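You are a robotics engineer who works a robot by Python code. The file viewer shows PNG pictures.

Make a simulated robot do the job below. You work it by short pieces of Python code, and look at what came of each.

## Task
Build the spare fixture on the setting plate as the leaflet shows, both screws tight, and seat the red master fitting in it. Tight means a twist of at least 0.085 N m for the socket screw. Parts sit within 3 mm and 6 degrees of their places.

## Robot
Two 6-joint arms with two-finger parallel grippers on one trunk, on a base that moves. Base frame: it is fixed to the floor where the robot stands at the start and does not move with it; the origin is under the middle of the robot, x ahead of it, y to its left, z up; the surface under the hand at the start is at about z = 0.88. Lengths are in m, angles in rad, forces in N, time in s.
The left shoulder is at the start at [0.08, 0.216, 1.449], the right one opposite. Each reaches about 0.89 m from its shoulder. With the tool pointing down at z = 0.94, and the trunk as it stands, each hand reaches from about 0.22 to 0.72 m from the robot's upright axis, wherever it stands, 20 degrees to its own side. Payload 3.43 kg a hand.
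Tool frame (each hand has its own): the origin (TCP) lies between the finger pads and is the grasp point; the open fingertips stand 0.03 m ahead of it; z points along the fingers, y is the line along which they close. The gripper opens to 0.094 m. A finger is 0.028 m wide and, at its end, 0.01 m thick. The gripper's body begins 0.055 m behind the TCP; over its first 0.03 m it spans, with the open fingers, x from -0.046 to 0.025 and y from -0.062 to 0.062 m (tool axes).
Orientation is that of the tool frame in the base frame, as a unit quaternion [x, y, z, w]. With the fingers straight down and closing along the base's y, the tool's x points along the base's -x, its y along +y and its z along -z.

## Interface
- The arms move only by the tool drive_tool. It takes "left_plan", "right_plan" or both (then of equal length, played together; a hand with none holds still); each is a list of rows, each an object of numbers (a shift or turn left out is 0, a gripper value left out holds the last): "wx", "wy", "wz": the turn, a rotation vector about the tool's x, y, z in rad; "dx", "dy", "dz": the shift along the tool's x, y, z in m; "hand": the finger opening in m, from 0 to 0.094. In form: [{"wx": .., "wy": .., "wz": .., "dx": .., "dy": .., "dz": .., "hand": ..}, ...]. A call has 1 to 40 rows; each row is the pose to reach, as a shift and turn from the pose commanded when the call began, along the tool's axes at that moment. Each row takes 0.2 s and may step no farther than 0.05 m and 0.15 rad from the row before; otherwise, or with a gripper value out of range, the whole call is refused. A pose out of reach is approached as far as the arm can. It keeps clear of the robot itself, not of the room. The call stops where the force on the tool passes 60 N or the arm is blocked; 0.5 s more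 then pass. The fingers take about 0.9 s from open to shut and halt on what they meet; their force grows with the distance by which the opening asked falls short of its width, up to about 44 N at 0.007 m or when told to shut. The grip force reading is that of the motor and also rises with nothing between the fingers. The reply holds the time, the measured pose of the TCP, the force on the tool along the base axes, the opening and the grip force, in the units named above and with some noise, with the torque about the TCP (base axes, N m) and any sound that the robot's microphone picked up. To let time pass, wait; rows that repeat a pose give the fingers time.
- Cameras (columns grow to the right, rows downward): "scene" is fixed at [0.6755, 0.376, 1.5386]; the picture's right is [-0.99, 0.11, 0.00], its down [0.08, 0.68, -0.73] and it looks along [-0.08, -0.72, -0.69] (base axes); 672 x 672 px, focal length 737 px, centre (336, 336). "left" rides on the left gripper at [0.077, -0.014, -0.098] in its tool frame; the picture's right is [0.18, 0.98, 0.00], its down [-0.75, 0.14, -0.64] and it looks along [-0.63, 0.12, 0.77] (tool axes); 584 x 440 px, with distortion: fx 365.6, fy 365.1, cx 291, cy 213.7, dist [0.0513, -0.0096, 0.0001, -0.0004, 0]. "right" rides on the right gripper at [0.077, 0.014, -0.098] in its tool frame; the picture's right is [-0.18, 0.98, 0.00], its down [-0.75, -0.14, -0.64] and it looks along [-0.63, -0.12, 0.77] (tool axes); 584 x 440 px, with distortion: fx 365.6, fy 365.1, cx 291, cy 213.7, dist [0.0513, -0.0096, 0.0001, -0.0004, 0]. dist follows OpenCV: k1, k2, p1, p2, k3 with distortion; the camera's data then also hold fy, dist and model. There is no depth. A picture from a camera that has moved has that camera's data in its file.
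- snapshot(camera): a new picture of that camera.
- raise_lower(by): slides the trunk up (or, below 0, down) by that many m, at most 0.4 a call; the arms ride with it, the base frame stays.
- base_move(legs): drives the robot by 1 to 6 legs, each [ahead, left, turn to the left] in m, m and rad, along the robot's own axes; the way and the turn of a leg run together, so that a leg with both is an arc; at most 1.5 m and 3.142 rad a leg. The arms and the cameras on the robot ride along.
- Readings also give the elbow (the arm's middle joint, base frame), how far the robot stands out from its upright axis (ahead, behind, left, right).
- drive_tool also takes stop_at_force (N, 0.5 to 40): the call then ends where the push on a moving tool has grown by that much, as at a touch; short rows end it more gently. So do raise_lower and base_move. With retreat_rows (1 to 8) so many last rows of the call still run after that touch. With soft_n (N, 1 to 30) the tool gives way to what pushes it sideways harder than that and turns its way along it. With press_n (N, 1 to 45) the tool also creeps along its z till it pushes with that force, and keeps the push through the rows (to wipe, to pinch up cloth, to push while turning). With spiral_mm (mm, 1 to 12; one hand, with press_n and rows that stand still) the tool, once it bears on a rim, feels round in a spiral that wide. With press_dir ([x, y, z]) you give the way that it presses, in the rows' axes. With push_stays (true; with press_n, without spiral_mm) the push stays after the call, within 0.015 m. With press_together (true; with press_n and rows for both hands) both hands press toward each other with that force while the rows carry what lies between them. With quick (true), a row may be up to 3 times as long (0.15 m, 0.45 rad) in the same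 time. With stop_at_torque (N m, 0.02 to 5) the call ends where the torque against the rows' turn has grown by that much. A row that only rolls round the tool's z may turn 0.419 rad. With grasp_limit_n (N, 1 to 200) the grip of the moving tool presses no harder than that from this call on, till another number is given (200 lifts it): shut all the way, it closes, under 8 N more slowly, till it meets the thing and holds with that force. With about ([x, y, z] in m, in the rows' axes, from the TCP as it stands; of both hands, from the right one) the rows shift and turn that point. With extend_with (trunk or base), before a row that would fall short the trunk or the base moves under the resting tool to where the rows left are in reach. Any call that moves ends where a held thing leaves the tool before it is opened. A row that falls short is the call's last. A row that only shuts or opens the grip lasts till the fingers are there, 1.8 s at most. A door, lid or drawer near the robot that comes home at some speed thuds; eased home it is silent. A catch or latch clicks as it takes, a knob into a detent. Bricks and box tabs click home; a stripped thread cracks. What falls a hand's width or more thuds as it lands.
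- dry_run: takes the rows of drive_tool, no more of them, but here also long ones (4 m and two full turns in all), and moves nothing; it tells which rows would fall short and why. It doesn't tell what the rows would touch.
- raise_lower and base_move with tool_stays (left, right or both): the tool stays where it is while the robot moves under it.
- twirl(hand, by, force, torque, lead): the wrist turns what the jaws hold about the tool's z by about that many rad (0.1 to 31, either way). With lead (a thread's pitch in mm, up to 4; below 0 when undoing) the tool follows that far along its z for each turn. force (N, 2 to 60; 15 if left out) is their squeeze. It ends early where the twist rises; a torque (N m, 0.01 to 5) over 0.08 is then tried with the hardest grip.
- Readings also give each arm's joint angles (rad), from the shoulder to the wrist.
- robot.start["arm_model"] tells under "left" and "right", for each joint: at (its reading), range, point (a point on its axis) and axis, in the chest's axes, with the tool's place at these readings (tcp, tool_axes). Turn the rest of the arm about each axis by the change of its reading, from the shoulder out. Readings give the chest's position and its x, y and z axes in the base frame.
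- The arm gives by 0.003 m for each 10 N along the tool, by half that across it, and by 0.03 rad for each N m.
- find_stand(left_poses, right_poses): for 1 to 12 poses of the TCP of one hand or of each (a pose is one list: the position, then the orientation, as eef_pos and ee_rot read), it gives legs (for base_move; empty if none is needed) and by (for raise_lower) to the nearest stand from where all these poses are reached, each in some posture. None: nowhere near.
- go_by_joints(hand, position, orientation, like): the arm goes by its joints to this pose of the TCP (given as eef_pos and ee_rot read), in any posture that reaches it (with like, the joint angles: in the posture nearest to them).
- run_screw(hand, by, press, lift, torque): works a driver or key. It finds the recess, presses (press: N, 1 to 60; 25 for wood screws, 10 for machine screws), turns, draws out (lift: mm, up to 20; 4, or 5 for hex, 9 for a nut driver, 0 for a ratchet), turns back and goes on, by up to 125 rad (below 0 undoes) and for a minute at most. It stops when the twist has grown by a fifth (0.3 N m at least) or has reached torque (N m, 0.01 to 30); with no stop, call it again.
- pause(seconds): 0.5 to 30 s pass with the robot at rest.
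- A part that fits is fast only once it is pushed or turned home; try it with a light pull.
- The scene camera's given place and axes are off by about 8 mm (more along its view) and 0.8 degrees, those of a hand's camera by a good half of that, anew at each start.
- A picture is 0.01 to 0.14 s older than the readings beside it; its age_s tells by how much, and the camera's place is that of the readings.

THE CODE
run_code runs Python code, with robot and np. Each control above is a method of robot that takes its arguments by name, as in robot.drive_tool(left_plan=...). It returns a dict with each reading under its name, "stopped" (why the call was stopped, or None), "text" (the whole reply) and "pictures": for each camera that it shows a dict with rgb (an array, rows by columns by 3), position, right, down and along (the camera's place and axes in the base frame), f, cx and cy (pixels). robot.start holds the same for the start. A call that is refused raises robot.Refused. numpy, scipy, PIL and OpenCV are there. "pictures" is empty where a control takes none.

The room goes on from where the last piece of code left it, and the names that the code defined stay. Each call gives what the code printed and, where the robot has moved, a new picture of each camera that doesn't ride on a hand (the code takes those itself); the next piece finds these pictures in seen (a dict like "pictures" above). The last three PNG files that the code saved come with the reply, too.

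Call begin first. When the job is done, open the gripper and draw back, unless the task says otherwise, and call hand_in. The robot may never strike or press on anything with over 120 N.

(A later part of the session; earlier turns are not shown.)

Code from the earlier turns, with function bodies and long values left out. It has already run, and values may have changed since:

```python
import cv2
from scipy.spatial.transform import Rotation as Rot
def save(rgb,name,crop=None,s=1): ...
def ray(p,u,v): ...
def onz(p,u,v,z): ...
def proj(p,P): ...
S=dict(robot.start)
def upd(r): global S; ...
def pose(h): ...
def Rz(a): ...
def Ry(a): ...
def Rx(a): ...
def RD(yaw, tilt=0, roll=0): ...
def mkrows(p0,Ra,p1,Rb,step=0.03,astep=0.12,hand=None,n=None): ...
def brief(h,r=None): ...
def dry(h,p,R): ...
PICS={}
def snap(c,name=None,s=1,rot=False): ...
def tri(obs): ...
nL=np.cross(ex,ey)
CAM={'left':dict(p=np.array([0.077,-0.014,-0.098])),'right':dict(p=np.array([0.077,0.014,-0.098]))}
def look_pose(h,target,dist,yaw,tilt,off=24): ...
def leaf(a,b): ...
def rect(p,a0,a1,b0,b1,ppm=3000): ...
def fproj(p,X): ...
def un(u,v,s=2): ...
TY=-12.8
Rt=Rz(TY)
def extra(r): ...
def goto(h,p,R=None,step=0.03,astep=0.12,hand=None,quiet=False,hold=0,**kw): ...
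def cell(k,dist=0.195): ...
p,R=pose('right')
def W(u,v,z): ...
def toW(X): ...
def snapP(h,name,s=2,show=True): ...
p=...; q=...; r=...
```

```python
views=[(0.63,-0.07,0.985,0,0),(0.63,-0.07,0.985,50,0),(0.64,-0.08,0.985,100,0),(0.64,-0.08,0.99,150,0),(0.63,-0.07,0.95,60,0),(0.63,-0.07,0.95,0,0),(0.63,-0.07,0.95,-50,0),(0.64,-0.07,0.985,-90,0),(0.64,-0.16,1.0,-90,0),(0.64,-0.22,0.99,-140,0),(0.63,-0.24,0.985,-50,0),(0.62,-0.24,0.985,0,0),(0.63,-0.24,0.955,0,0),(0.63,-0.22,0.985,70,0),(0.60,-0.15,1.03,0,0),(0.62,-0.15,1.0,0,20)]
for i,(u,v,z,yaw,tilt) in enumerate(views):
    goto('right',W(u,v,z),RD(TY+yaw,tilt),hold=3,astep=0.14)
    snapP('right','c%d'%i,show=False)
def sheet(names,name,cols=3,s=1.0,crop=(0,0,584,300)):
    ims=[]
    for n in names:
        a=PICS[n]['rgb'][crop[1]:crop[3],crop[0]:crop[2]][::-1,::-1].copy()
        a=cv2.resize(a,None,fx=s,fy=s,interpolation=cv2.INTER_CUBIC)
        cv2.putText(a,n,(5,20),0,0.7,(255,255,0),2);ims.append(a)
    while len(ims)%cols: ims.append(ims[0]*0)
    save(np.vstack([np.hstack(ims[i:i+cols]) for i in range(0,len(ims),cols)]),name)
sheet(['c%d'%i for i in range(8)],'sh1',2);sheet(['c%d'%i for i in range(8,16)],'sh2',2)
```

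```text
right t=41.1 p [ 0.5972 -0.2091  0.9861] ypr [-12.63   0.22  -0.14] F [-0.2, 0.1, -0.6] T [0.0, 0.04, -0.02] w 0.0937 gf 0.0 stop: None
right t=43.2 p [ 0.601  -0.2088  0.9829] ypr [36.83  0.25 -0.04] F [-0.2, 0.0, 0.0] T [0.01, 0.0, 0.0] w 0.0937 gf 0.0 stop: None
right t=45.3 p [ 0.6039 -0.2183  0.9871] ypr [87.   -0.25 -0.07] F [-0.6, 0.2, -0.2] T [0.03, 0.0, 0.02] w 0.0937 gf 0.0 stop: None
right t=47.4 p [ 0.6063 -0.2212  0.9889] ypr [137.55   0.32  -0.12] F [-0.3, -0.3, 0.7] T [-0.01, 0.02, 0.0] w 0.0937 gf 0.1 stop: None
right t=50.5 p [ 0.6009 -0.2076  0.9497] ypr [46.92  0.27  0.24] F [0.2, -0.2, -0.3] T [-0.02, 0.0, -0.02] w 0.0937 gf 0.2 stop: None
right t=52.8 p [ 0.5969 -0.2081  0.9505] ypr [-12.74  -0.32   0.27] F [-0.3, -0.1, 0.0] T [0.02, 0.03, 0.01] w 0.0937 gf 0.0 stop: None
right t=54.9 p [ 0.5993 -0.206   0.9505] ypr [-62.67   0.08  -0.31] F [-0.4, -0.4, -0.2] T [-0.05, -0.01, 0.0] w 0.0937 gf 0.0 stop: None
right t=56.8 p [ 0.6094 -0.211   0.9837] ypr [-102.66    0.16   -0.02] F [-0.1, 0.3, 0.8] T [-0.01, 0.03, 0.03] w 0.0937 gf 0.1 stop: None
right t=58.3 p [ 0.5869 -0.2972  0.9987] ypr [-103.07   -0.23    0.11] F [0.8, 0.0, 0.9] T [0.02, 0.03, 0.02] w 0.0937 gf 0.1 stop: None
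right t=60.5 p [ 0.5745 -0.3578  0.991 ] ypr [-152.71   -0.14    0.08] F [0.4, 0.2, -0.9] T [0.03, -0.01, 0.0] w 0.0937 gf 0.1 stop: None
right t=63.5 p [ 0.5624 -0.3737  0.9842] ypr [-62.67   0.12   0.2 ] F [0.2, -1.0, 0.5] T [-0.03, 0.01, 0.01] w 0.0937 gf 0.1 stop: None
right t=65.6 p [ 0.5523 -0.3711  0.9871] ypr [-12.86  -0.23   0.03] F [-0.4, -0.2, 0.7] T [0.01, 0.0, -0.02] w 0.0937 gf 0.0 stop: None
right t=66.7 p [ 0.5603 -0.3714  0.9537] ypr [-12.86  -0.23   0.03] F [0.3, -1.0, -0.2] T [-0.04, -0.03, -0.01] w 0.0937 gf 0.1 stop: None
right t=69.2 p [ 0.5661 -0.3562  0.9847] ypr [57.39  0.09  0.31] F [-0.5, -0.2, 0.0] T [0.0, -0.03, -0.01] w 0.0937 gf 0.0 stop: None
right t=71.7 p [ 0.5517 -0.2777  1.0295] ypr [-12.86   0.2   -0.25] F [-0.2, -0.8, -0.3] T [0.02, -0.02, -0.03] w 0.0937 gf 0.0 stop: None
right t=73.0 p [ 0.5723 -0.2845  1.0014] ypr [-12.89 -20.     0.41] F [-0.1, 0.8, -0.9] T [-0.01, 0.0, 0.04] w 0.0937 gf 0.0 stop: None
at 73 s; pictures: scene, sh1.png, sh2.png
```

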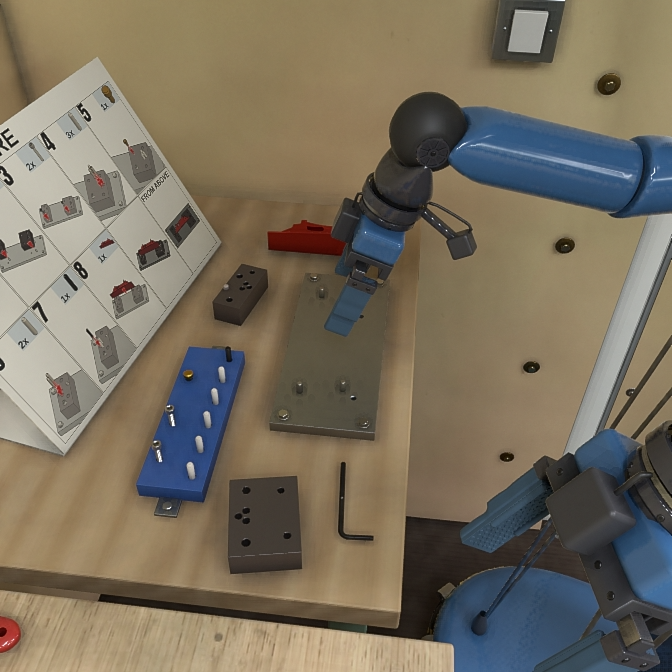

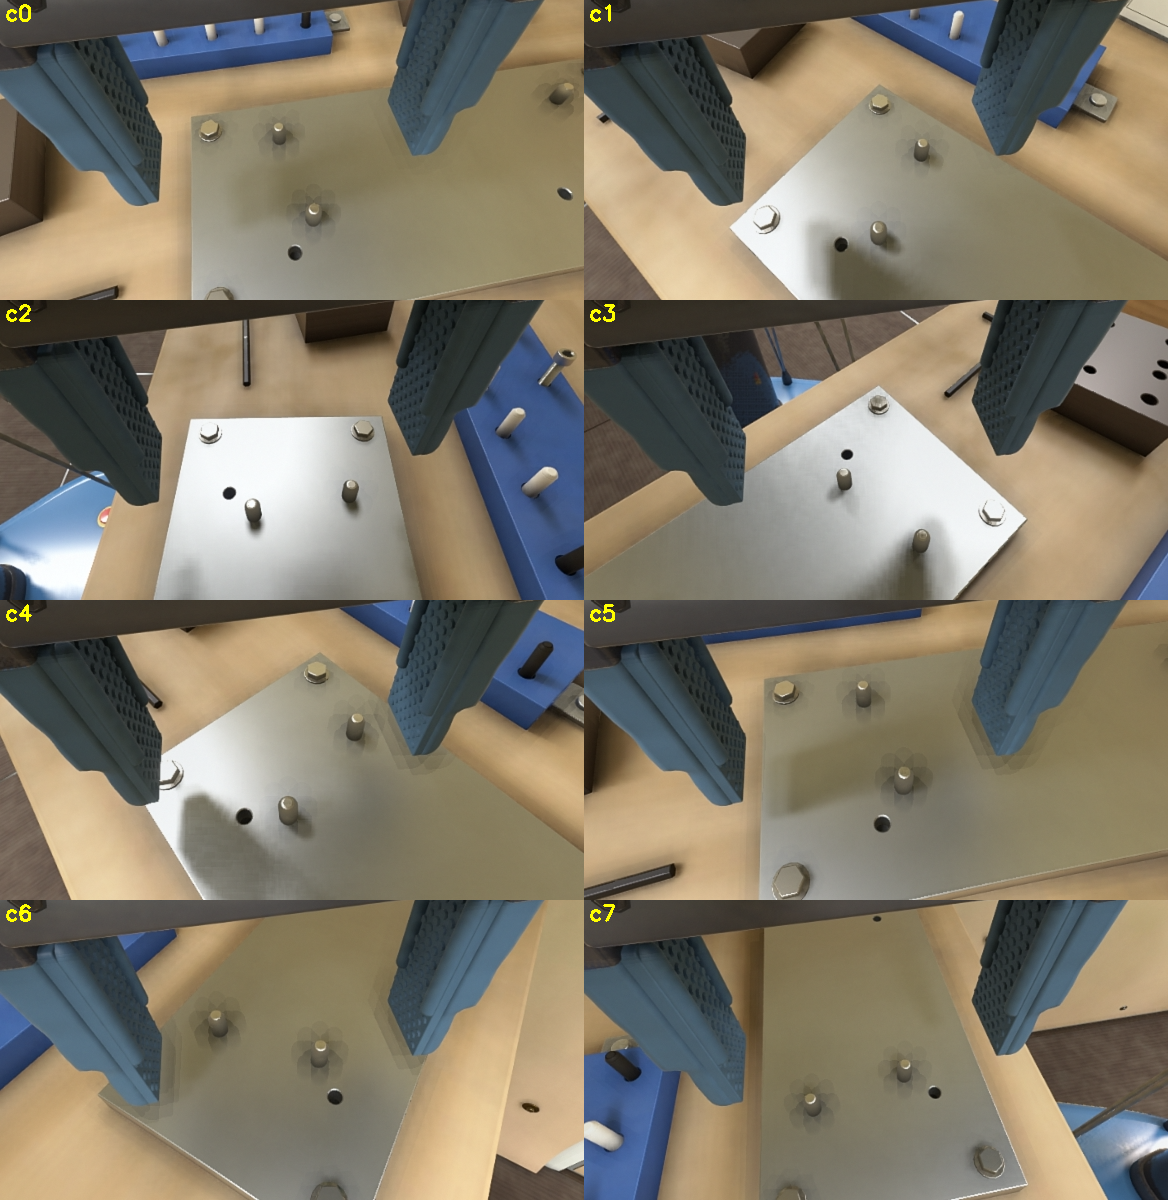

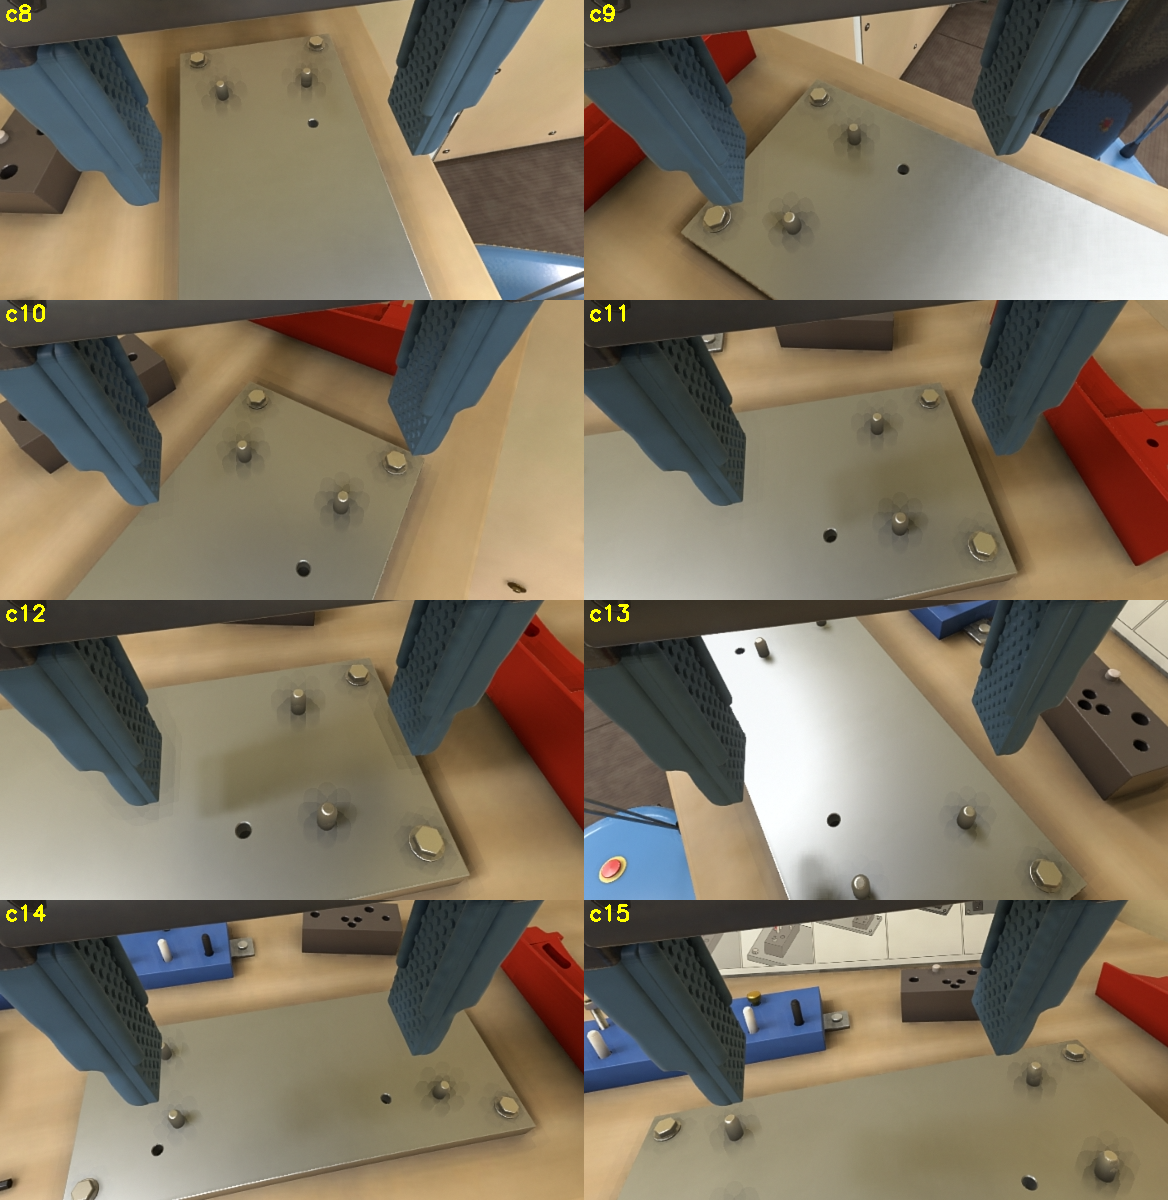

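```python
picks={
'c0':dict(HL=(294,253),DL1=(279,126),DL2=(313,209),HR=(565,193)),
'c1':dict(HL=(841,244),DL1=(922,143),DL2=(878,226)),
'c2':dict(HL=(229,493),DL1=(350,485),DL2=(251,504)),
'c3':dict(HL=(847,454),DL1=(922,535),DL2=(843,473)),
'c4':dict(HL=(244,816),DL1=(357,719),DL2=(287,803)),
'c5':dict(HL=(882,824),DL1=(863,686),DL2=(904,772)),
'c6':dict(HL=(335,1097),DL1=(215,1016),DL2=(321,1046)),
'c7':dict(HL=(934,1092),DL1=(810,1098),DL2=(905,1064),HR=(877,918)),
'c8':dict(HR=(313,123),DR1=(220,84),DR2=(307,71)),
'c9':dict(HR=(903,169),DR1=(789,216),DR2=(853,127)),
'c10':dict(HR=(303,568),DR1=(242,444),DR2=(343,495)),
'c11':dict(HR=(830,535),DR1=(877,417),DR2=(901,517)),
'c12':dict(HR=(243,830),DR1=(299,693),DR2=(328,808)),
'c13':dict(HR=(833,820),HL=(740,651),DR1=(968,811),DR2=(861,881)),
'c14':dict(HL=(157,1150),HR=(386,1099),DL2=(174,1113),DR2=(444,1084)),
'c15':dict(HR=(1029,1182),DL1=(731,1120),DR1=(1035,1066),DR2=(1109,1157))}
OBS=[]
tiles=[]
for n,d in picks.items():
    g=PICS[n]['rgb'].astype(float).mean(2)
    for k,(x,y) in d.items():
        u=583-x%584;v=299-y%300
        k8=8;Rr=12
        pat=cv2.getRectSubPix(PICS[n]['rgb'],(2*Rr+1,2*Rr+1),(u,v))
        big=cv2.resize(pat,None,fx=k8,fy=k8,interpolation=cv2.INTER_CUBIC)
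        gg=big.astype(float).mean(2)
        yy,xx=np.mgrid[:big.shape[0],:big.shape[1]];c=(big.shape[0]-1)/2
        rr=np.hypot(xx-c,yy-c)/k8
        if k[0]=='H':
            bg=np.median(gg[(rr>10)&(rr<12)]);lo=np.percentile(gg[rr<4],20)
            m=(gg<(bg*0.5+lo*0.5))&(rr<10)
        else:
            hi=np.percentile(gg[rr<2.5],60);lo=np.percentile(gg[(rr>5)&(rr<7)],50)
            m=(gg>(hi+lo)/2)&(rr<6)
        cs,_=cv2.findContours(m.astype(np.uint8),cv2.RETR_EXTERNAL,cv2.CHAIN_APPROX_NONE)
        if not cs: continue
        ct=max(cs,key=cv2.contourArea);hull=cv2.convexHull(ct);M=cv2.moments(hull)
        cx,cy=M['m10']/M['m00'],M['m01']/M['m00']
        OBS.append([n,k,u+(cx-c)/k8,v+(cy-c)/k8])
        cv2.polylines(big,[hull],True,(255,0,0),1);cv2.putText(big,n+k,(2,14),0,0.5,(0,255,255),1)
        tiles.append(cv2.resize(big,(140,140),interpolation=cv2.INTER_AREA))
def tile(ims,name,cols):
    ims=list(ims)
    while len(ims)%cols: ims.append(ims[0]*0)
    save(np.vstack([np.hstack(ims[i:i+cols]) for i in range(0,len(ims),cols)]),name)
tile(tiles,'t',8)
```

```text
at 73 s; pictures: t.png
```

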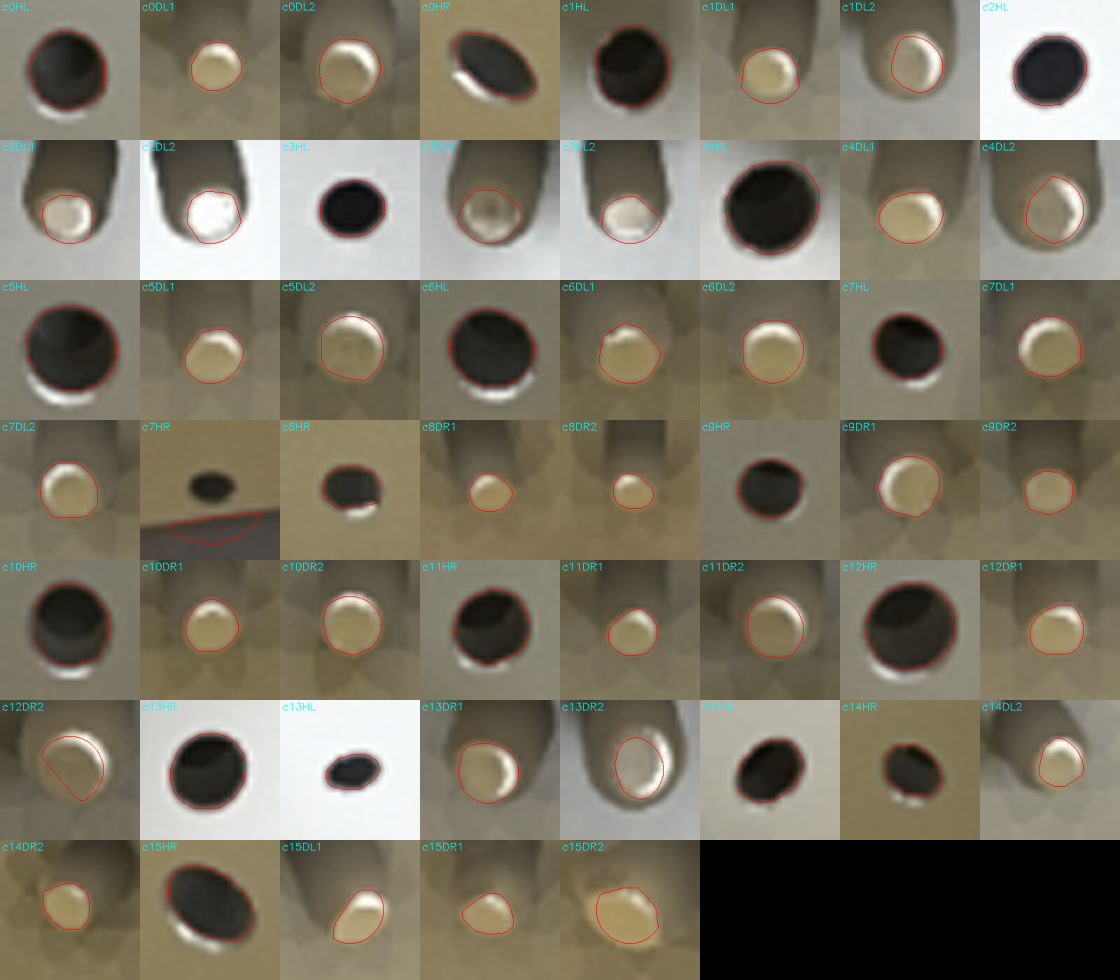

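```python
from scipy.optimize import least_squares
OBS=[o for o in OBS if not(o[0]=='c7' and o[1]=='HR') and not (o[0]=='c12' and o[1]=='DR2')]
def camR(p): return np.stack([p['right'],p['down'],p['along']],1)
names=['c%d'%i for i in range(16)]
Ms=Rot.from_matrix([PICS[n]['tR'].T@camR(PICS[n]) for n in names]);Mg=Ms.mean()
print('spread deg',np.degrees((Ms*Mg.inv()).magnitude()))
ts=np.array([PICS[n]['tR'].T@(PICS[n]['position']-PICS[n]['tp']) for n in names]);print(ts.mean(0),ts.std(0))
CAM['right'].update(Rg=Mg.as_matrix(),tg=ts.mean(0),dR=np.eye(3),dt=np.zeros(3))
def orth(M):
    U,_,V=np.linalg.svd(M);return U@V
def corr(p,dR=None,dt=None):
    if p['h']=='scene': return p
    C=CAM[p['h']]
    if dR is None: dR,dt=C['dR'],C['dt']
    Rc=orth(camR(p));Rtool=Rc@C['Rg'].T
    Rn=Rc@dR
    q=dict(p);q.update(position=p['position']+Rtool@dt,right=Rn[:,0],down=Rn[:,1],along=Rn[:,2],tR=Rtool,tp=p['position']-Rtool@C['tg'])
    return q
keys=sorted(set(o[1] for o in OBS))
X0=np.array([tri([(PICS[o[0]],o[2],o[3]) for o in OBS if o[1]==k])[0] for k in keys])
def res(x):
    dR=Rot.from_rotvec(x[:3]).as_matrix();dt=x[3:6];X=x[6:].reshape(-1,3)
    cs={n:corr(PICS[n],dR,dt) for n in set(o[0] for o in OBS)}
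    r=[fproj(cs[o[0]],X[keys.index(o[1])])[0]-o[2:4] for o in OBS]
    return np.concatenate([np.ravel(r),x[:3]/0.008*0.5,x[3:6]/0.004*0.5])
x0=np.concatenate([np.zeros(6),X0.ravel()])
print('before',res(x0)[:-6].std())
sol=least_squares(res,x0,x_scale=1e-3,loss='soft_l1')
print('after',sol.fun[:-6].std(),np.degrees(sol.x[:3]),sol.x[3:6])
cov=np.linalg.inv(sol.jac.T@sol.jac)*sol.fun[:-6].var();print(np.sqrt(np.diag(cov))[:9]*1000)
for k,X in zip(keys,sol.x[6:].reshape(-1,3)): print(k,X,toW(X))
for o,r in zip(OBS,sol.fun[:-6].reshape(-1,2)): print(o[0],o[1],np.round(r,1),end='; ')
```

```text
spread deg [0.154  0.0746 0.0832 0.1244 0.1174 0.1217 0.1458 0.1302 0.0758 0.1151
 0.1567 0.1482 0.2278 0.0835 0.1882 0.1592]
[ 0.0768  0.0145 -0.0972] [0.0009 0.001  0.001 ]
before 3.5526931410386817
after 1.1020934777959623 [0.0588 0.432  0.1995] [-0.0022 -0.005  -0.0017]
[4.8002 3.2836 3.284  0.91   0.736  1.1636 0.3336 0.2825 1.2592]
DL1 [ 0.6376 -0.2204  0.909 ] [ 0.6706 -0.0736  0.909 ]
DL2 [ 0.5866 -0.2185  0.9087] [ 0.6205 -0.0831  0.9087]
DR1 [ 0.5956 -0.3937  0.9094] [ 0.6681 -0.252   0.9094]
DR2 [ 0.537  -0.3805  0.909 ] [ 0.6079 -0.2521  0.909 ]
HL [ 0.5758 -0.2038  0.8943] [ 0.6066 -0.0712  0.8943]
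HR [ 0.5476 -0.3473  0.8944] [ 0.611  -0.2173  0.8944]
c0 HL [ 0.1 -1.2]; c0 DL1 [ 0.2 -1. ]; c0 DL2 [ 0.2 -1.3]; c0 HR [-0.1 -1. ]; c1 HL [-0.1 -0.1]; c1 DL1 [ 0.  -0.9]; c1 DL2 [-0.6 -0.6]; c2 HL [1.8 2. ]; c2 DL1 [1.9 2.2]; c2 DL2 [1.7 1.9]; c3 HL [-0.1  0.2]; c3 DL1 [-0.2  0. ]; c3 DL2 [ 0.2 -0.1]; c4 HL [-0.8  0.7]; c4 DL1 [-0.1  0.8]; c4 DL2 [-1.   0.9]; c5 HL [-3.1  0.4]; c5 DL1 [-2.4  0.3]; c5 DL2 [-2.9 -0.1]; c6 HL [-0.3 -1.6]; c6 DL1 [ 0.4 -0.7]; c6 DL2 [-0.  -1.3]; c7 HL [ 0.8 -0.1]; c7 DL1 [1.1 0.1]; c7 DL2 [ 0.7 -0.3]; c8 HR [-0.2 -0.8]; c8 DR1 [-0.5 -0.4]; c8 DR2 [-0.3 -0.6]; c9 HR [ 0.7 -0.8]; c9 DR1 [ 1.5 -0.8]; c9 DR2 [ 0.5 -1. ]; c10 HR [-0.4  0.1]; c10 DR1 [-0.2  0.2]; c10 DR2 [ 0.  -0.7]; c11 HR [-1.2  0.4]; c11 DR1 [-1.1  0.4]; c11 DR2 [-0.7  0. ]; c12 HR [ 1.3 -0. ]; c12 DR1 [ 1.7 -0.7]; c13 HR [1.1 0.2]; c13 HL [-0.1 -1. ]; c13 DR1 [1.4 0.4]; c13 DR2 [ 1.8 -0.1]; c14 HL [-0.  2.]; c14 HR [1.1 1.9]; c14 DL2 [0.2 1.8]; c14 DR2 [1.4 2. ]; c15 HR [-1.6  0.3]; c15 DL1 [-3.   0.2]; c15 DR1 [-1.7  0.6]; c15 DR2 [-1.7  0.8];
at 73 s; pictures: none, as the robot has not moved
```

```python
def mk(p,al,dR,dt):
    C=CAM['right']
    Rc=orth(camR(p));R1=Rc@C['Rg'].T;p1=p['position']-R1@C['tg']
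    R2=p['tR'];p2=p['tp']
    Rtool=R1@Rot.from_rotvec(al*Rot.from_matrix(R1.T@R2).as_rotvec()).as_matrix();tp=p1+al*(p2-p1)
    Rn=Rtool@C['Rg']@dR
    q=dict(p);q.update(position=tp+Rtool@(C['tg']+dt),right=Rn[:,0],down=Rn[:,1],along=Rn[:,2]);return q
for al in (-0.5,0,0.5,1,1.5):
    def res2(x):
        dR=Rot.from_rotvec(x[:3]).as_matrix();dt=x[3:6];X=x[6:].reshape(-1,3)
        cs={n:mk(PICS[n],al,dR,dt) for n in names}
        r=[fproj(cs[o[0]],X[keys.index(o[1])])[0]-o[2:4] for o in OBS]
        return np.concatenate([np.ravel(r),x[:3]/0.008*0.5,x[3:6]/0.004*0.5])
    s2=least_squares(res2,x0,x_scale=1e-3);print(al,s2.fun[:-6].std(),np.degrees(s2.x[:3]),s2.x[3:6],s2.x[6:9])
for n in names:
    p=PICS[n];q=corr(p);print(n,(p['tp']-q['tp'])*1000,np.degrees(Rot.from_matrix(p['tR']@q['tR'].T).as_rotvec()))
```

```text
-0.5 1.816200827938495 [-0.1258  0.7356  0.2466] [-0.0013 -0.006  -0.0035] [ 0.638  -0.2203  0.9105]
0 1.088767061421786 [-0.0815  0.4359  0.1931] [-0.0018 -0.005  -0.0021] [ 0.6377 -0.2203  0.9096]
0.5 0.7466410259987427 [-0.034   0.1391  0.1431] [-0.0022 -0.004  -0.0007] [ 0.6375 -0.2203  0.9085]
1 1.1963324848589734 [ 0.0182 -0.1537  0.0972] [-0.0025 -0.003   0.0007] [ 0.6373 -0.2203  0.9074]
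1.5 1.9535354997738914 [ 0.0767 -0.4416  0.0561] [-0.0028 -0.002   0.0021] [ 0.6371 -0.2204  0.9061]
c0 [-1.2831  0.1238 -0.0186] [0.0153 0.0881 0.1254]
c1 [ 1.1302 -0.8264 -0.3248] [-0.006  -0.0013 -0.0744]
c2 [-1.2743  2.0216  2.1898] [ 0.0732  0.0186 -0.035 ]
c3 [-0.8443  0.3104 -0.0918] [-0.1238 -0.0007 -0.0117]
c4 [ 0.2654 -0.7868  0.5067] [ 0.0565  0.0984 -0.0302]
c5 [-0.8159 -1.7543  1.0815] [-0.0231 -0.0641 -0.1008]
c6 [-0.5094  1.6936  0.8138] [-0.1232  0.0415  0.0661]
c7 [ 0.2849 -0.222   0.41  ] [ 0.0784  0.0923 -0.0475]
c8 [-0.7265 -0.5418 -1.6435] [-0.0724  0.0063  0.0215]
c9 [-0.9106 -0.2443  0.8389] [-0.1148  0.0086  0.003 ]
c10 [-1.1389 -0.0924 -0.4328] [0.1115 0.1098 0.0079]
c11 [ 0.0447 -0.1028  0.9026] [ 0.1389 -0.0248 -0.0454]
c12 [-0.1886  1.6645 -1.5507] [-0.0356 -0.225   0.0044]
c13 [-0.837   0.3766 -1.5336] [0.0326 0.0138 0.0756]
c14 [ 1.0547  1.5364 -0.7949] [-0.1546  0.1062 -0.0159]
c15 [-0.7038 -0.3824 -0.6147] [-0.0619  0.1438  0.0287]
at 73 s; pictures: none, as the robot has not moved
```

```python
CMD={h:pose(h) for h in('left','right')}
def mv(h,p=None,R=None,step=0.03,astep=0.12,hand=None,quiet=False,hold=2,n=None,**kw):
    p0,Ra=CMD[h]
    if R is None: R=Ra
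    if p is None: p=p0
    p=np.array(p,float)
    rows=mkrows(p0,Ra,p,R,step,astep,hand,n)
    if len(rows)>40-hold: rows=mkrows(p0,Ra,p,R,hand=hand,n=40-hold)
    rows+= [dict(rows[-1]) for _ in range(hold)]
    r=upd(robot.drive_tool(**{h+'_plan':rows},**kw))
    bad=r['stopped'] or 'out of reach' in r['text'] or 'press_n' in kw or 'soft_n' in kw
    CMD[h]=pose(h) if bad else (p,R)
    if not quiet or bad: brief(h)
    extra(r)
    return r
def snapP(h,name,s=2,show=True):
    p=robot.snapshot(camera=h)['pictures'][h]
    if h!='scene':
        p['tp'],p['tR']=pose(h);p['cp'],p['cR']=CMD[h];p['q']=np.array(S[h+'_joint angles']);p['chest']=(np.array(S['chest position']),np.array(S['chest axes']))
    p['h']=h
    PICS[name]=p
    if show: save(p['rgb'][::-1,::-1].copy() if h!='scene' else p['rgb'],name,None,s)
    return p
views=[(0.635,-0.075,0.965,y,0) for y in (0,40,80,120,160,100,20,-30,-70,-110,-150,-60,0)]+[(0.635,-0.075,z,0,0) for z in (0.95,0.99,1.03)]+[(0.62,-0.15,1.0,0,0),(0.63,-0.235,0.965,0,0),(0.63,-0.235,0.965,-60,0),(0.63,-0.235,0.965,60,0),(0.62,-0.235,0.965,0,20),(0.62,-0.075,0.965,0,20)]
for i,(u,v,z,yaw,tilt) in enumerate(views):
    mv('right',W(u,v,z),RD(TY+yaw,tilt),hold=3,astep=0.14,quiet=True)
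    p=snapP('right','d%d'%i,show=False);q=corr(p)
    print(i,(p['tp']-p['cp'])*1000,(q['tp']-p['cp'])*1000,np.degrees(Rot.from_matrix(q['tR']@p['cR'].T).as_rotvec()),p['q'],p['chest'][0])
```

```text
0 [-2.5037 -0.8805  0.1   ] [-1.7745 -0.4587  0.6722] [-0.3388 -0.0258 -0.2398] [-0.127 -0.04   0.     1.815 -0.007 -1.775  0.358] [ 0.1811 -0.0438  1.5062]
1 [ 0.4963  0.4195 -0.5   ] [-0.0489 -0.3563  0.6015] [-0.12   -0.3005 -0.1281] [-0.127 -0.037  0.     1.81  -0.003 -1.77  -0.342] [ 0.1816 -0.0434  1.5062]
2 [ 0.4963  0.5195 -0.7   ] [ 0.4761 -0.6632 -1.1423] [-0.3244 -0.2269 -0.1861] [-0.129 -0.037  0.     1.81  -0.005 -1.77  -1.037] [ 0.1815 -0.0434  1.5062]
3 [-0.3037  0.2195  0.6   ] [-0.4171  0.0895 -0.2229] [-0.1009 -0.2631 -0.2032] [-0.127 -0.038  0.     1.813 -0.002 -1.772 -1.738] [ 0.1815 -0.0434  1.5062]
4 [ 0.5963  0.5195 -1.3   ] [ 0.2369  0.3849 -0.0319] [-0.2765 -0.2289 -0.2894] [-0.129 -0.037  0.     1.808 -0.005 -1.768 -2.433] [ 0.1815 -0.0435  1.5062]
5 [-1.6037 -0.1805 -0.5   ] [-0.3125 -0.1504 -0.2006] [-0.4135  0.0223 -0.0401] [-0.131 -0.037  0.     1.808 -0.007 -1.773 -1.388] [ 0.1815 -0.0434  1.5062]
6 [-1.3037 -0.1805 -0.3   ] [ 0.8802 -0.1918 -0.4523] [-0.3364 -0.1939 -0.1085] [-0.129 -0.038  0.     1.81  -0.003 -1.77   0.009] [ 0.1815 -0.0434  1.5062]
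7 [-1.4037  0.0195 -0.3   ] [-0.4223  0.9652  0.4235] [-0.3294  0.1157 -0.3891] [-0.131 -0.035  0.     1.808 -0.005 -1.775  0.887] [ 0.1815 -0.0434  1.5062]
8 [-1.4037  0.1195 -0.7   ] [-0.7484 -0.2052 -1.7114] [-0.3947 -0.0499 -0.0995] [-0.133 -0.037  0.     1.806 -0.007 -1.772  1.583] [ 0.1814 -0.0434  1.5062]
9 [-0.0037 -0.6805  0.1   ] [-0.1228 -1.4264 -0.95  ] [-0.1621 -0.1738 -0.2657] [-0.127 -0.038  0.     1.81  -0.003 -1.77   2.276] [ 0.1815 -0.0434  1.5062]
10 [ 0.4963 -0.5805  0.    ] [ 0.476  -0.1019 -0.0138] [-0.2192 -0.0006 -0.0636] [-0.126 -0.035  0.     1.806 -0.003 -1.773  2.972] [ 0.1815 -0.0434  1.5062]
11 [ 0.3963 -1.0805  0.4   ] [-0.7163 -0.8084  0.5507] [-0.0545 -0.1551 -0.1557] [-0.124 -0.038  0.     1.812 -0.002 -1.768  1.401] [ 0.1815 -0.0434  1.5062]
12 [-0.7037  0.8195  0.5   ] [-0.1589 -0.4146  0.71  ] [-0.3158 -0.0665 -0.1558] [-0.131 -0.037  0.     1.81  -0.005 -1.773  0.358] [ 0.1814 -0.0434  1.5062]
13 [ 0.0963 -0.7805  0.1   ] [0.7664 0.2038 1.0817] [-0.3452 -0.0308 -0.1811] [-0.131 -0.038  0.     1.766 -0.005 -1.728  0.36 ] [ 0.1815 -0.0434  1.5062]
14 [-0.9037 -0.1805  0.1   ] [ 0.7006 -0.6879 -1.1615] [-0.2341 -0.0455 -0.165 ] [-0.127 -0.03   0.     1.878 -0.005 -1.848  0.356] [ 0.1817 -0.0435  1.5062]
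15 [-0.6037 -0.1805  1.    ] [-0.6298  0.3506  0.4362] [-0.2773 -0.0246 -0.1557] [-0.129 -0.003  0.     1.986 -0.005 -1.981  0.358] [ 0.1816 -0.0435  1.5062]
16 [-1.1603  0.1325  1.7   ] [-0.8676 -1.1667  1.9863] [-0.2749  0.0143 -0.1832] [ 0.086 -0.117  0.     2.007 -0.003 -1.888  0.143] [ 0.1819 -0.0433  1.5062]
17 [-2.4802  1.2357  3.1   ] [-1.4533  0.7687  1.9681] [-0.1767 -0.0146 -0.2106] [ 0.353 -0.105  0.     1.887 -0.003 -1.78  -0.122] [ 0.1814 -0.0432  1.5062]
18 [-1.0802  1.4357  0.4   ] [-0.1532  1.337   1.6142] [-0.4645 -0.1799 -0.0094] [ 0.351 -0.103  0.     1.88  -0.007 -1.773  0.922] [ 0.1815 -0.0434  1.5062]
19 [-1.0802  0.9357  0.    ] [ 0.0558 -1.1565  1.5205] [-0.3406 -0.0383 -0.11  ] [ 0.354 -0.103  0.     1.88  -0.003 -1.773 -1.173] [ 0.1815 -0.0436  1.5062]
20 [ 1.7713  0.5202 -0.9   ] [0.2042 0.8904 0.1532] [-0.1283 -0.0385 -0.3674] [ 0.396 -0.323  0.     2.033  0.056 -1.363 -0.168] [ 0.1819 -0.0436  1.5062]
21 [-0.3765 -0.8037 -3.    ] [ 0.3803 -2.3633 -2.8104] [-0.146   0.0047 -0.2578] [-0.236 -0.253  0.     1.972 -0.161 -1.407  0.468] [ 0.1811 -0.0437  1.5062]
at 115 s; pictures: scene
```

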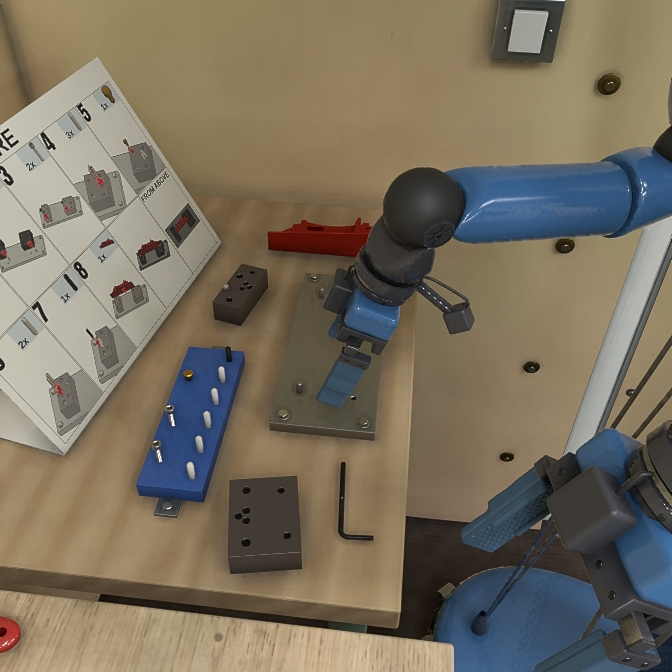

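```python
def blob(rgb,u,v,kind,rmax=10,Rr=12):
    k8=8
    pat=cv2.getRectSubPix(rgb,(2*Rr+1,2*Rr+1),(float(u),float(v)))
    big=cv2.resize(pat,None,fx=k8,fy=k8,interpolation=cv2.INTER_CUBIC)
    gg=big.astype(float).mean(2)
    yy,xx=np.mgrid[:big.shape[0],:big.shape[1]];c=(big.shape[0]-1)/2
    rr=np.hypot(xx-c,yy-c)/k8
    if kind=='H':
        bg=np.median(gg[(rr>rmax)&(rr<rmax+2)]);lo=np.percentile(gg[rr<4],20)
        m=(gg<(bg*0.5+lo*0.5))&(rr<rmax)
    else:
        hi=np.percentile(gg[rr<2.5],60);lo=np.percentile(gg[(rr>5)&(rr<7)],50)
        m=(gg>(hi+lo)/2)&(rr<6)
    cs,_=cv2.findContours(m.astype(np.uint8),cv2.RETR_EXTERNAL,cv2.CHAIN_APPROX_NONE)
    if not cs: return None
    ct=max(cs,key=cv2.contourArea);hull=cv2.convexHull(ct);M=cv2.moments(hull)
    if M['m00']==0: return None
    cx,cy=M['m10']/M['m00'],M['m01']/M['m00']
    cv2.polylines(big,[hull],True,(255,0,0),1)
    return u+(cx-c)/k8,v+(cy-c)/k8,big
LM=dict(zip(keys,s2.x[6:].reshape(-1,3)))
al=0.5;s2=least_squares(res2,x0,x_scale=1e-3);LM=dict(zip(keys,s2.x[6:].reshape(-1,3)))
dR5=Rot.from_rotvec(s2.x[:3]).as_matrix();dt5=s2.x[3:6]
# mask of free view (right camera, fingers open), original pixel coords
fm=np.zeros((440,584),np.uint8)
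poly=np.array([(0,215),(75,305),(130,345),(165,345),(168,280),(152,245),(125,180),(408,143),(385,240),(412,298),(440,298),(480,250),(545,150),(583,130),(583,439),(0,439)])
cv2.fillPoly(fm,[np.array([583,439])-poly],1);fm=cv2.erode(fm,np.ones((17,17),np.uint8),borderValue=0)
OBS2=[];tiles=[]
for i in range(22):
    n='d%d'%i;q=mk(PICS[n],0.5,dR5,dt5)
    for k,X in LM.items():
        u,v=fproj(q,X)[0]
        if not(0<u<583 and 0<v<439) or not fm[int(v),int(u)]: continue
        b=blob(q['rgb'],u,v,k[0])
        if b: b=blob(q['rgb'],b[0],b[1],k[0])
        if not b: continue
        OBS2.append([n,k,b[0],b[1]]);big=b[2];cv2.putText(big,n+k,(2,20),0,0.7,(0,255,255),2);tiles.append(cv2.resize(big,(110,110),interpolation=cv2.INTER_AREA))
tile(tiles,'t',10)
def mkc(p,dR,dt,g=np.zeros(3)):
    C=CAM['right'];Rtool=p['cR'];Rn=Rtool@C['Rg']@dR
    q=dict(p);q.update(position=p['cp']+Rtool@(C['tg']+dt),right=Rn[:,0],down=Rn[:,1],along=Rn[:,2]);return q
for mode in ('cmd','avg'):
    def res3(x):
        dR=Rot.from_rotvec(x[:3]).as_matrix();dt=x[3:6];X=x[6:].reshape(-1,3)
        cs={n:(mkc(PICS[n],dR,dt) if mode=='cmd' else mk(PICS[n],0.5,dR,dt)) for n in set(o[0] for o in OBS2)}
        r=[fproj(cs[o[0]],X[keys.index(o[1])])[0]-o[2:4] for o in OBS2]
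        return np.concatenate([np.ravel(r),x[:3]/0.008*0.5,x[3:6]/0.004*0.5])
    s3=least_squares(res3,s2.x,x_scale=1e-3,loss='soft_l1',f_scale=0.5);print(mode,s3.fun[:-6].std(),np.median(np.abs(s3.fun[:-6])),np.degrees(s3.x[:3]),s3.x[3:6],s3.x[6:9])
    if mode=='cmd':
        for o,r in zip(OBS2,s3.fun[:-6].reshape(-1,2)): print(o[0],o[1],np.round(r,1),end='; ')
        print()
```

```text
cmd 1.214808181177392 0.6470785809658608 [ 0.5531 -0.3787  0.142 ] [-0.0039 -0.0028 -0.0006] [ 0.6371 -0.2199  0.9082]
d0 DL1 [-2.7 -0.5]; d0 DL2 [-4.  -1.7]; d0 HL [-4.2 -1.7]; d1 DL1 [1.1 1.2]; d1 DL2 [0.2 1.9]; d1 HL [0.1 1.7]; d2 DL1 [-1.  -0.5]; d2 DL2 [-1.   1.1]; d2 HL [-0.6  0.9]; d3 DL1 [0.  1.6]; d3 DL2 [-0.   0.8]; d3 HL [0.2 1.4]; d4 DL1 [-2.3 -0.6]; d4 DL2 [-1.  -1.6]; d4 HL [-0.5 -0.7]; d5 DL1 [ 2.  -1.9]; d5 DL2 [1.4 0. ]; d5 HL [ 1.7 -0.1]; d6 DL1 [ 1.5 -0.1]; d6 DL2 [0.8 0.3]; d6 HL [ 0.8 -0.1]; d7 DL1 [-0.  -0.7]; d7 DL2 [-0.7 -1.3]; d7 HL [-0.2 -1.2]; d8 DL1 [-1.8 -0.8]; d8 DL2 [-1.4 -0.9]; d8 HL [-0.5 -0.7]; d9 DL1 [-0.1  1.8]; d9 DL2 [-0.4  1.2]; d9 HL [0.8 0.8]; d10 DL1 [ 0.8 -0. ]; d10 DL2 [ 1.1 -0.8]; d10 HL [ 1.2 -0. ]; d11 DL1 [0.3 2.3]; d11 DL2 [0.4 2. ]; d11 HL [1.3 2.3]; d11 HR [1.5 0.6]; d12 DL1 [1.4 0.1]; d12 DL2 [0.7 0.2]; d12 HL [ 0.8 -0. ]; d13 DL1 [1.6 1. ]; d13 DL2 [-0.1  2.5]; d13 HL [1.  0.4]; d14 DL1 [-0.6 -0.2]; d14 DL2 [-1.   0.1]; d14 DR1 [-0.2 -0.7]; d14 HL [-1.3  0.4]; d14 HR [ 1.2 -0.5]; d15 DL1 [0.7 0.3]; d15 DL2 [ 0.2 -0.1]; d15 DR1 [-0.  -0.1]; d15 HL [0.3 0. ]; d15 HR [-0.1  0. ]; d16 DL2 [-0.6 -0.2]; d16 DR2 [-2.8  0. ]; d16 HL [-0.5 -0.4]; d16 HR [-2.2  0.1]; d17 DR1 [ 1.5 -0.3]; d17 DR2 [ 0.5 -2.2]; d17 HR [ 2.1 -1.9]; d18 DR1 [0.5 0.1]; d18 DR2 [ 0.  -0.1]; d18 HR [ 0.1 -0. ]; d19 DR1 [-0.1 -0.2]; d19 DR2 [-1.4 -0.2]; d19 HR [ 0.1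 -0. ]; d20 DR1 [-0.2  0.5]; d20 DR2 [0.6 0.2]; d20 HR [-0.8  0.5]; d21 DL1 [-2.  0.]; d21 DL2 [-2.7 -0.6]; d21 HL [-3.8 -0.2]; 
avg 0.7926537061406145 0.4016855428598163 [ 0.5735 -0.0982  0.1938] [-0.0042 -0.0036 -0.0001] [ 0.637  -0.2203  0.908 ]
at 115 s; pictures: t.png
```

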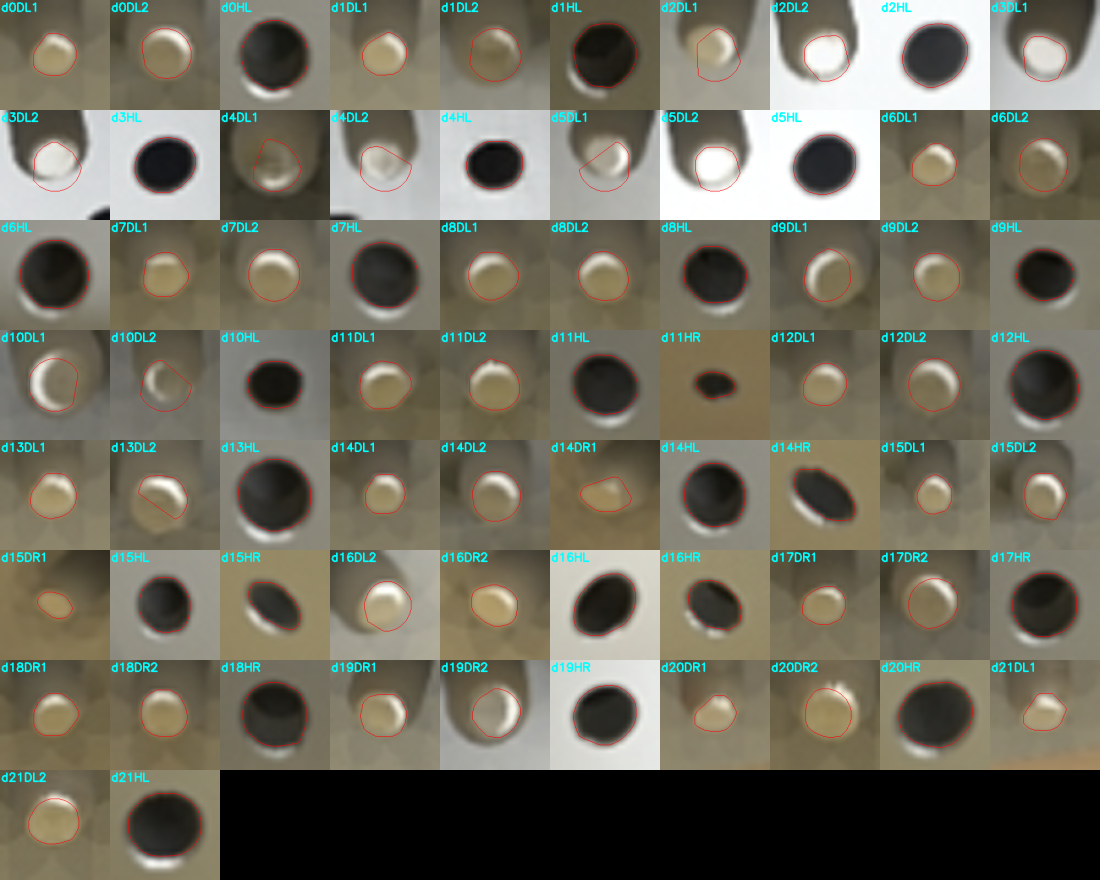

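```python
bad={('d2','DL1'),('d3','DL2'),('d4','DL1'),('d4','DL2'),('d5','DL1'),('d5','DL2'),('d10','DL2'),('d13','DL2'),('d16','DL2'),('d3','DL1'),('d2','DL2'),('d19','DR2'),('d1','DL2')}
OB=[o for o in OBS+OBS2 if (o[0],o[1]) not in bad]
vn=sorted(set(o[0] for o in OB))
def avgpose(p):
    C=CAM[p['h']]
    Rc=orth(camR(p));R1=Rc@C['Rg'].T;p1=p['position']-R1@C['tg']
    R=R1@Rot.from_rotvec(0.5*Rot.from_matrix(R1.T@p['tR']).as_rotvec()).as_matrix()
    return (p1+p['tp'])/2,R
def camat(p,tp,R,dR=None,dt=None):
    C=CAM[p['h']]
    if dR is None: dR,dt=C['dR'],C['dt']
    Rn=R@C['Rg']@dR
    q=dict(p);q.update(position=tp+R@(C['tg']+dt),right=Rn[:,0],down=Rn[:,1],along=Rn[:,2],P=tp,R=R);return q
def cc(p):
    if isinstance(p,str): p=PICS[p]
    if p['h']=='scene': return p
    return camat(p,*avgpose(p))
AP={n:avgpose(PICS[n]) for n in vn}
byv={n:[o for o in OB if o[0]==n] for n in vn}
def res4(x):
    dR=Rot.from_rotvec(x[:3]).as_matrix();dt=x[3:6];X=x[6:24].reshape(-1,3);D=x[24:].reshape(-1,6)
    r=[]
    for n,d in zip(vn,D):
        q=camat(PICS[n],AP[n][0]+d[:3],Rot.from_rotvec(d[3:]).as_matrix()@AP[n][1],dR,dt)
        r.append(((fproj(q,X[[keys.index(o[1]) for o in byv[n]]])-np.array([o[2:4] for o in byv[n]]))/0.3).ravel())
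    return np.concatenate(r+[(D[:,:3]/0.0004).ravel(),(D[:,3:]/0.001).ravel(),x[:3]/0.005,x[3:6]/0.003])
s4=least_squares(res4,np.concatenate([s2.x,np.zeros(6*len(vn))]),x_scale=1e-3,loss='soft_l1')
cov=np.linalg.inv(s4.jac.T@s4.jac);print(s4.fun.std(),np.degrees(s4.x[:3]),s4.x[3:6],np.sqrt(np.diag(cov))[:9]*1000)
CAM['right'].update(dR=Rot.from_rotvec(s4.x[:3]).as_matrix(),dt=s4.x[3:6])
LM=dict(zip(keys,s4.x[6:24].reshape(-1,3)))
for k,X in LM.items(): print(k,X,toW(X))
print(np.linalg.norm(LM['DL1']-LM['DL2']),np.linalg.norm(LM['DR1']-LM['DR2']))
views=dict(e0=(0.69,0.10,0.99,0),e1=(0.69,0.11,0.99,60),e2=(0.68,0.10,0.99,-70),e3=(0.61,0.08,0.98,0),e4=(0.77,0.04,1.0,0),e5=(0.77,-0.07,1.0,0),e6=(0.78,-0.21,0.99,0),e7=(0.78,-0.21,0.99,-70))
for n,(u,v,z,yaw) in views.items():
    mv('right',W(u,v,z),RD(TY+yaw),hold=3,astep=0.14,quiet=True);snapP('right',n,show=False)
sheet(list(views)[:4],'sh1',2,1.2);sheet(list(views)[4:],'sh2',2,1.2)
```

```text
0.5646157561401314 [0.153  0.0849 0.2134] [-0.0029 -0.0039 -0.0001] [1.59   1.527  1.378  0.3129 0.3056 1.0122 0.148  0.1272 1.0405]
DL1 [ 0.6373 -0.2205  0.908 ] [ 0.6703 -0.0738  0.908 ]
DL2 [ 0.5865 -0.2184  0.9081] [ 0.6204 -0.083   0.9081]
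DR1 [ 0.595  -0.3933  0.9081] [ 0.6673 -0.2518  0.9081]
DR2 [ 0.5366 -0.3801  0.9082] [ 0.6075 -0.2518  0.9082]
HL [ 0.5757 -0.2038  0.8934] [ 0.6066 -0.0712  0.8934]
HR [ 0.5472 -0.347   0.8937] [ 0.6105 -0.2171  0.8937]
0.050835724535891295 0.05987625558789349
at 134 s; pictures: scene, sh1.png, sh2.png
```

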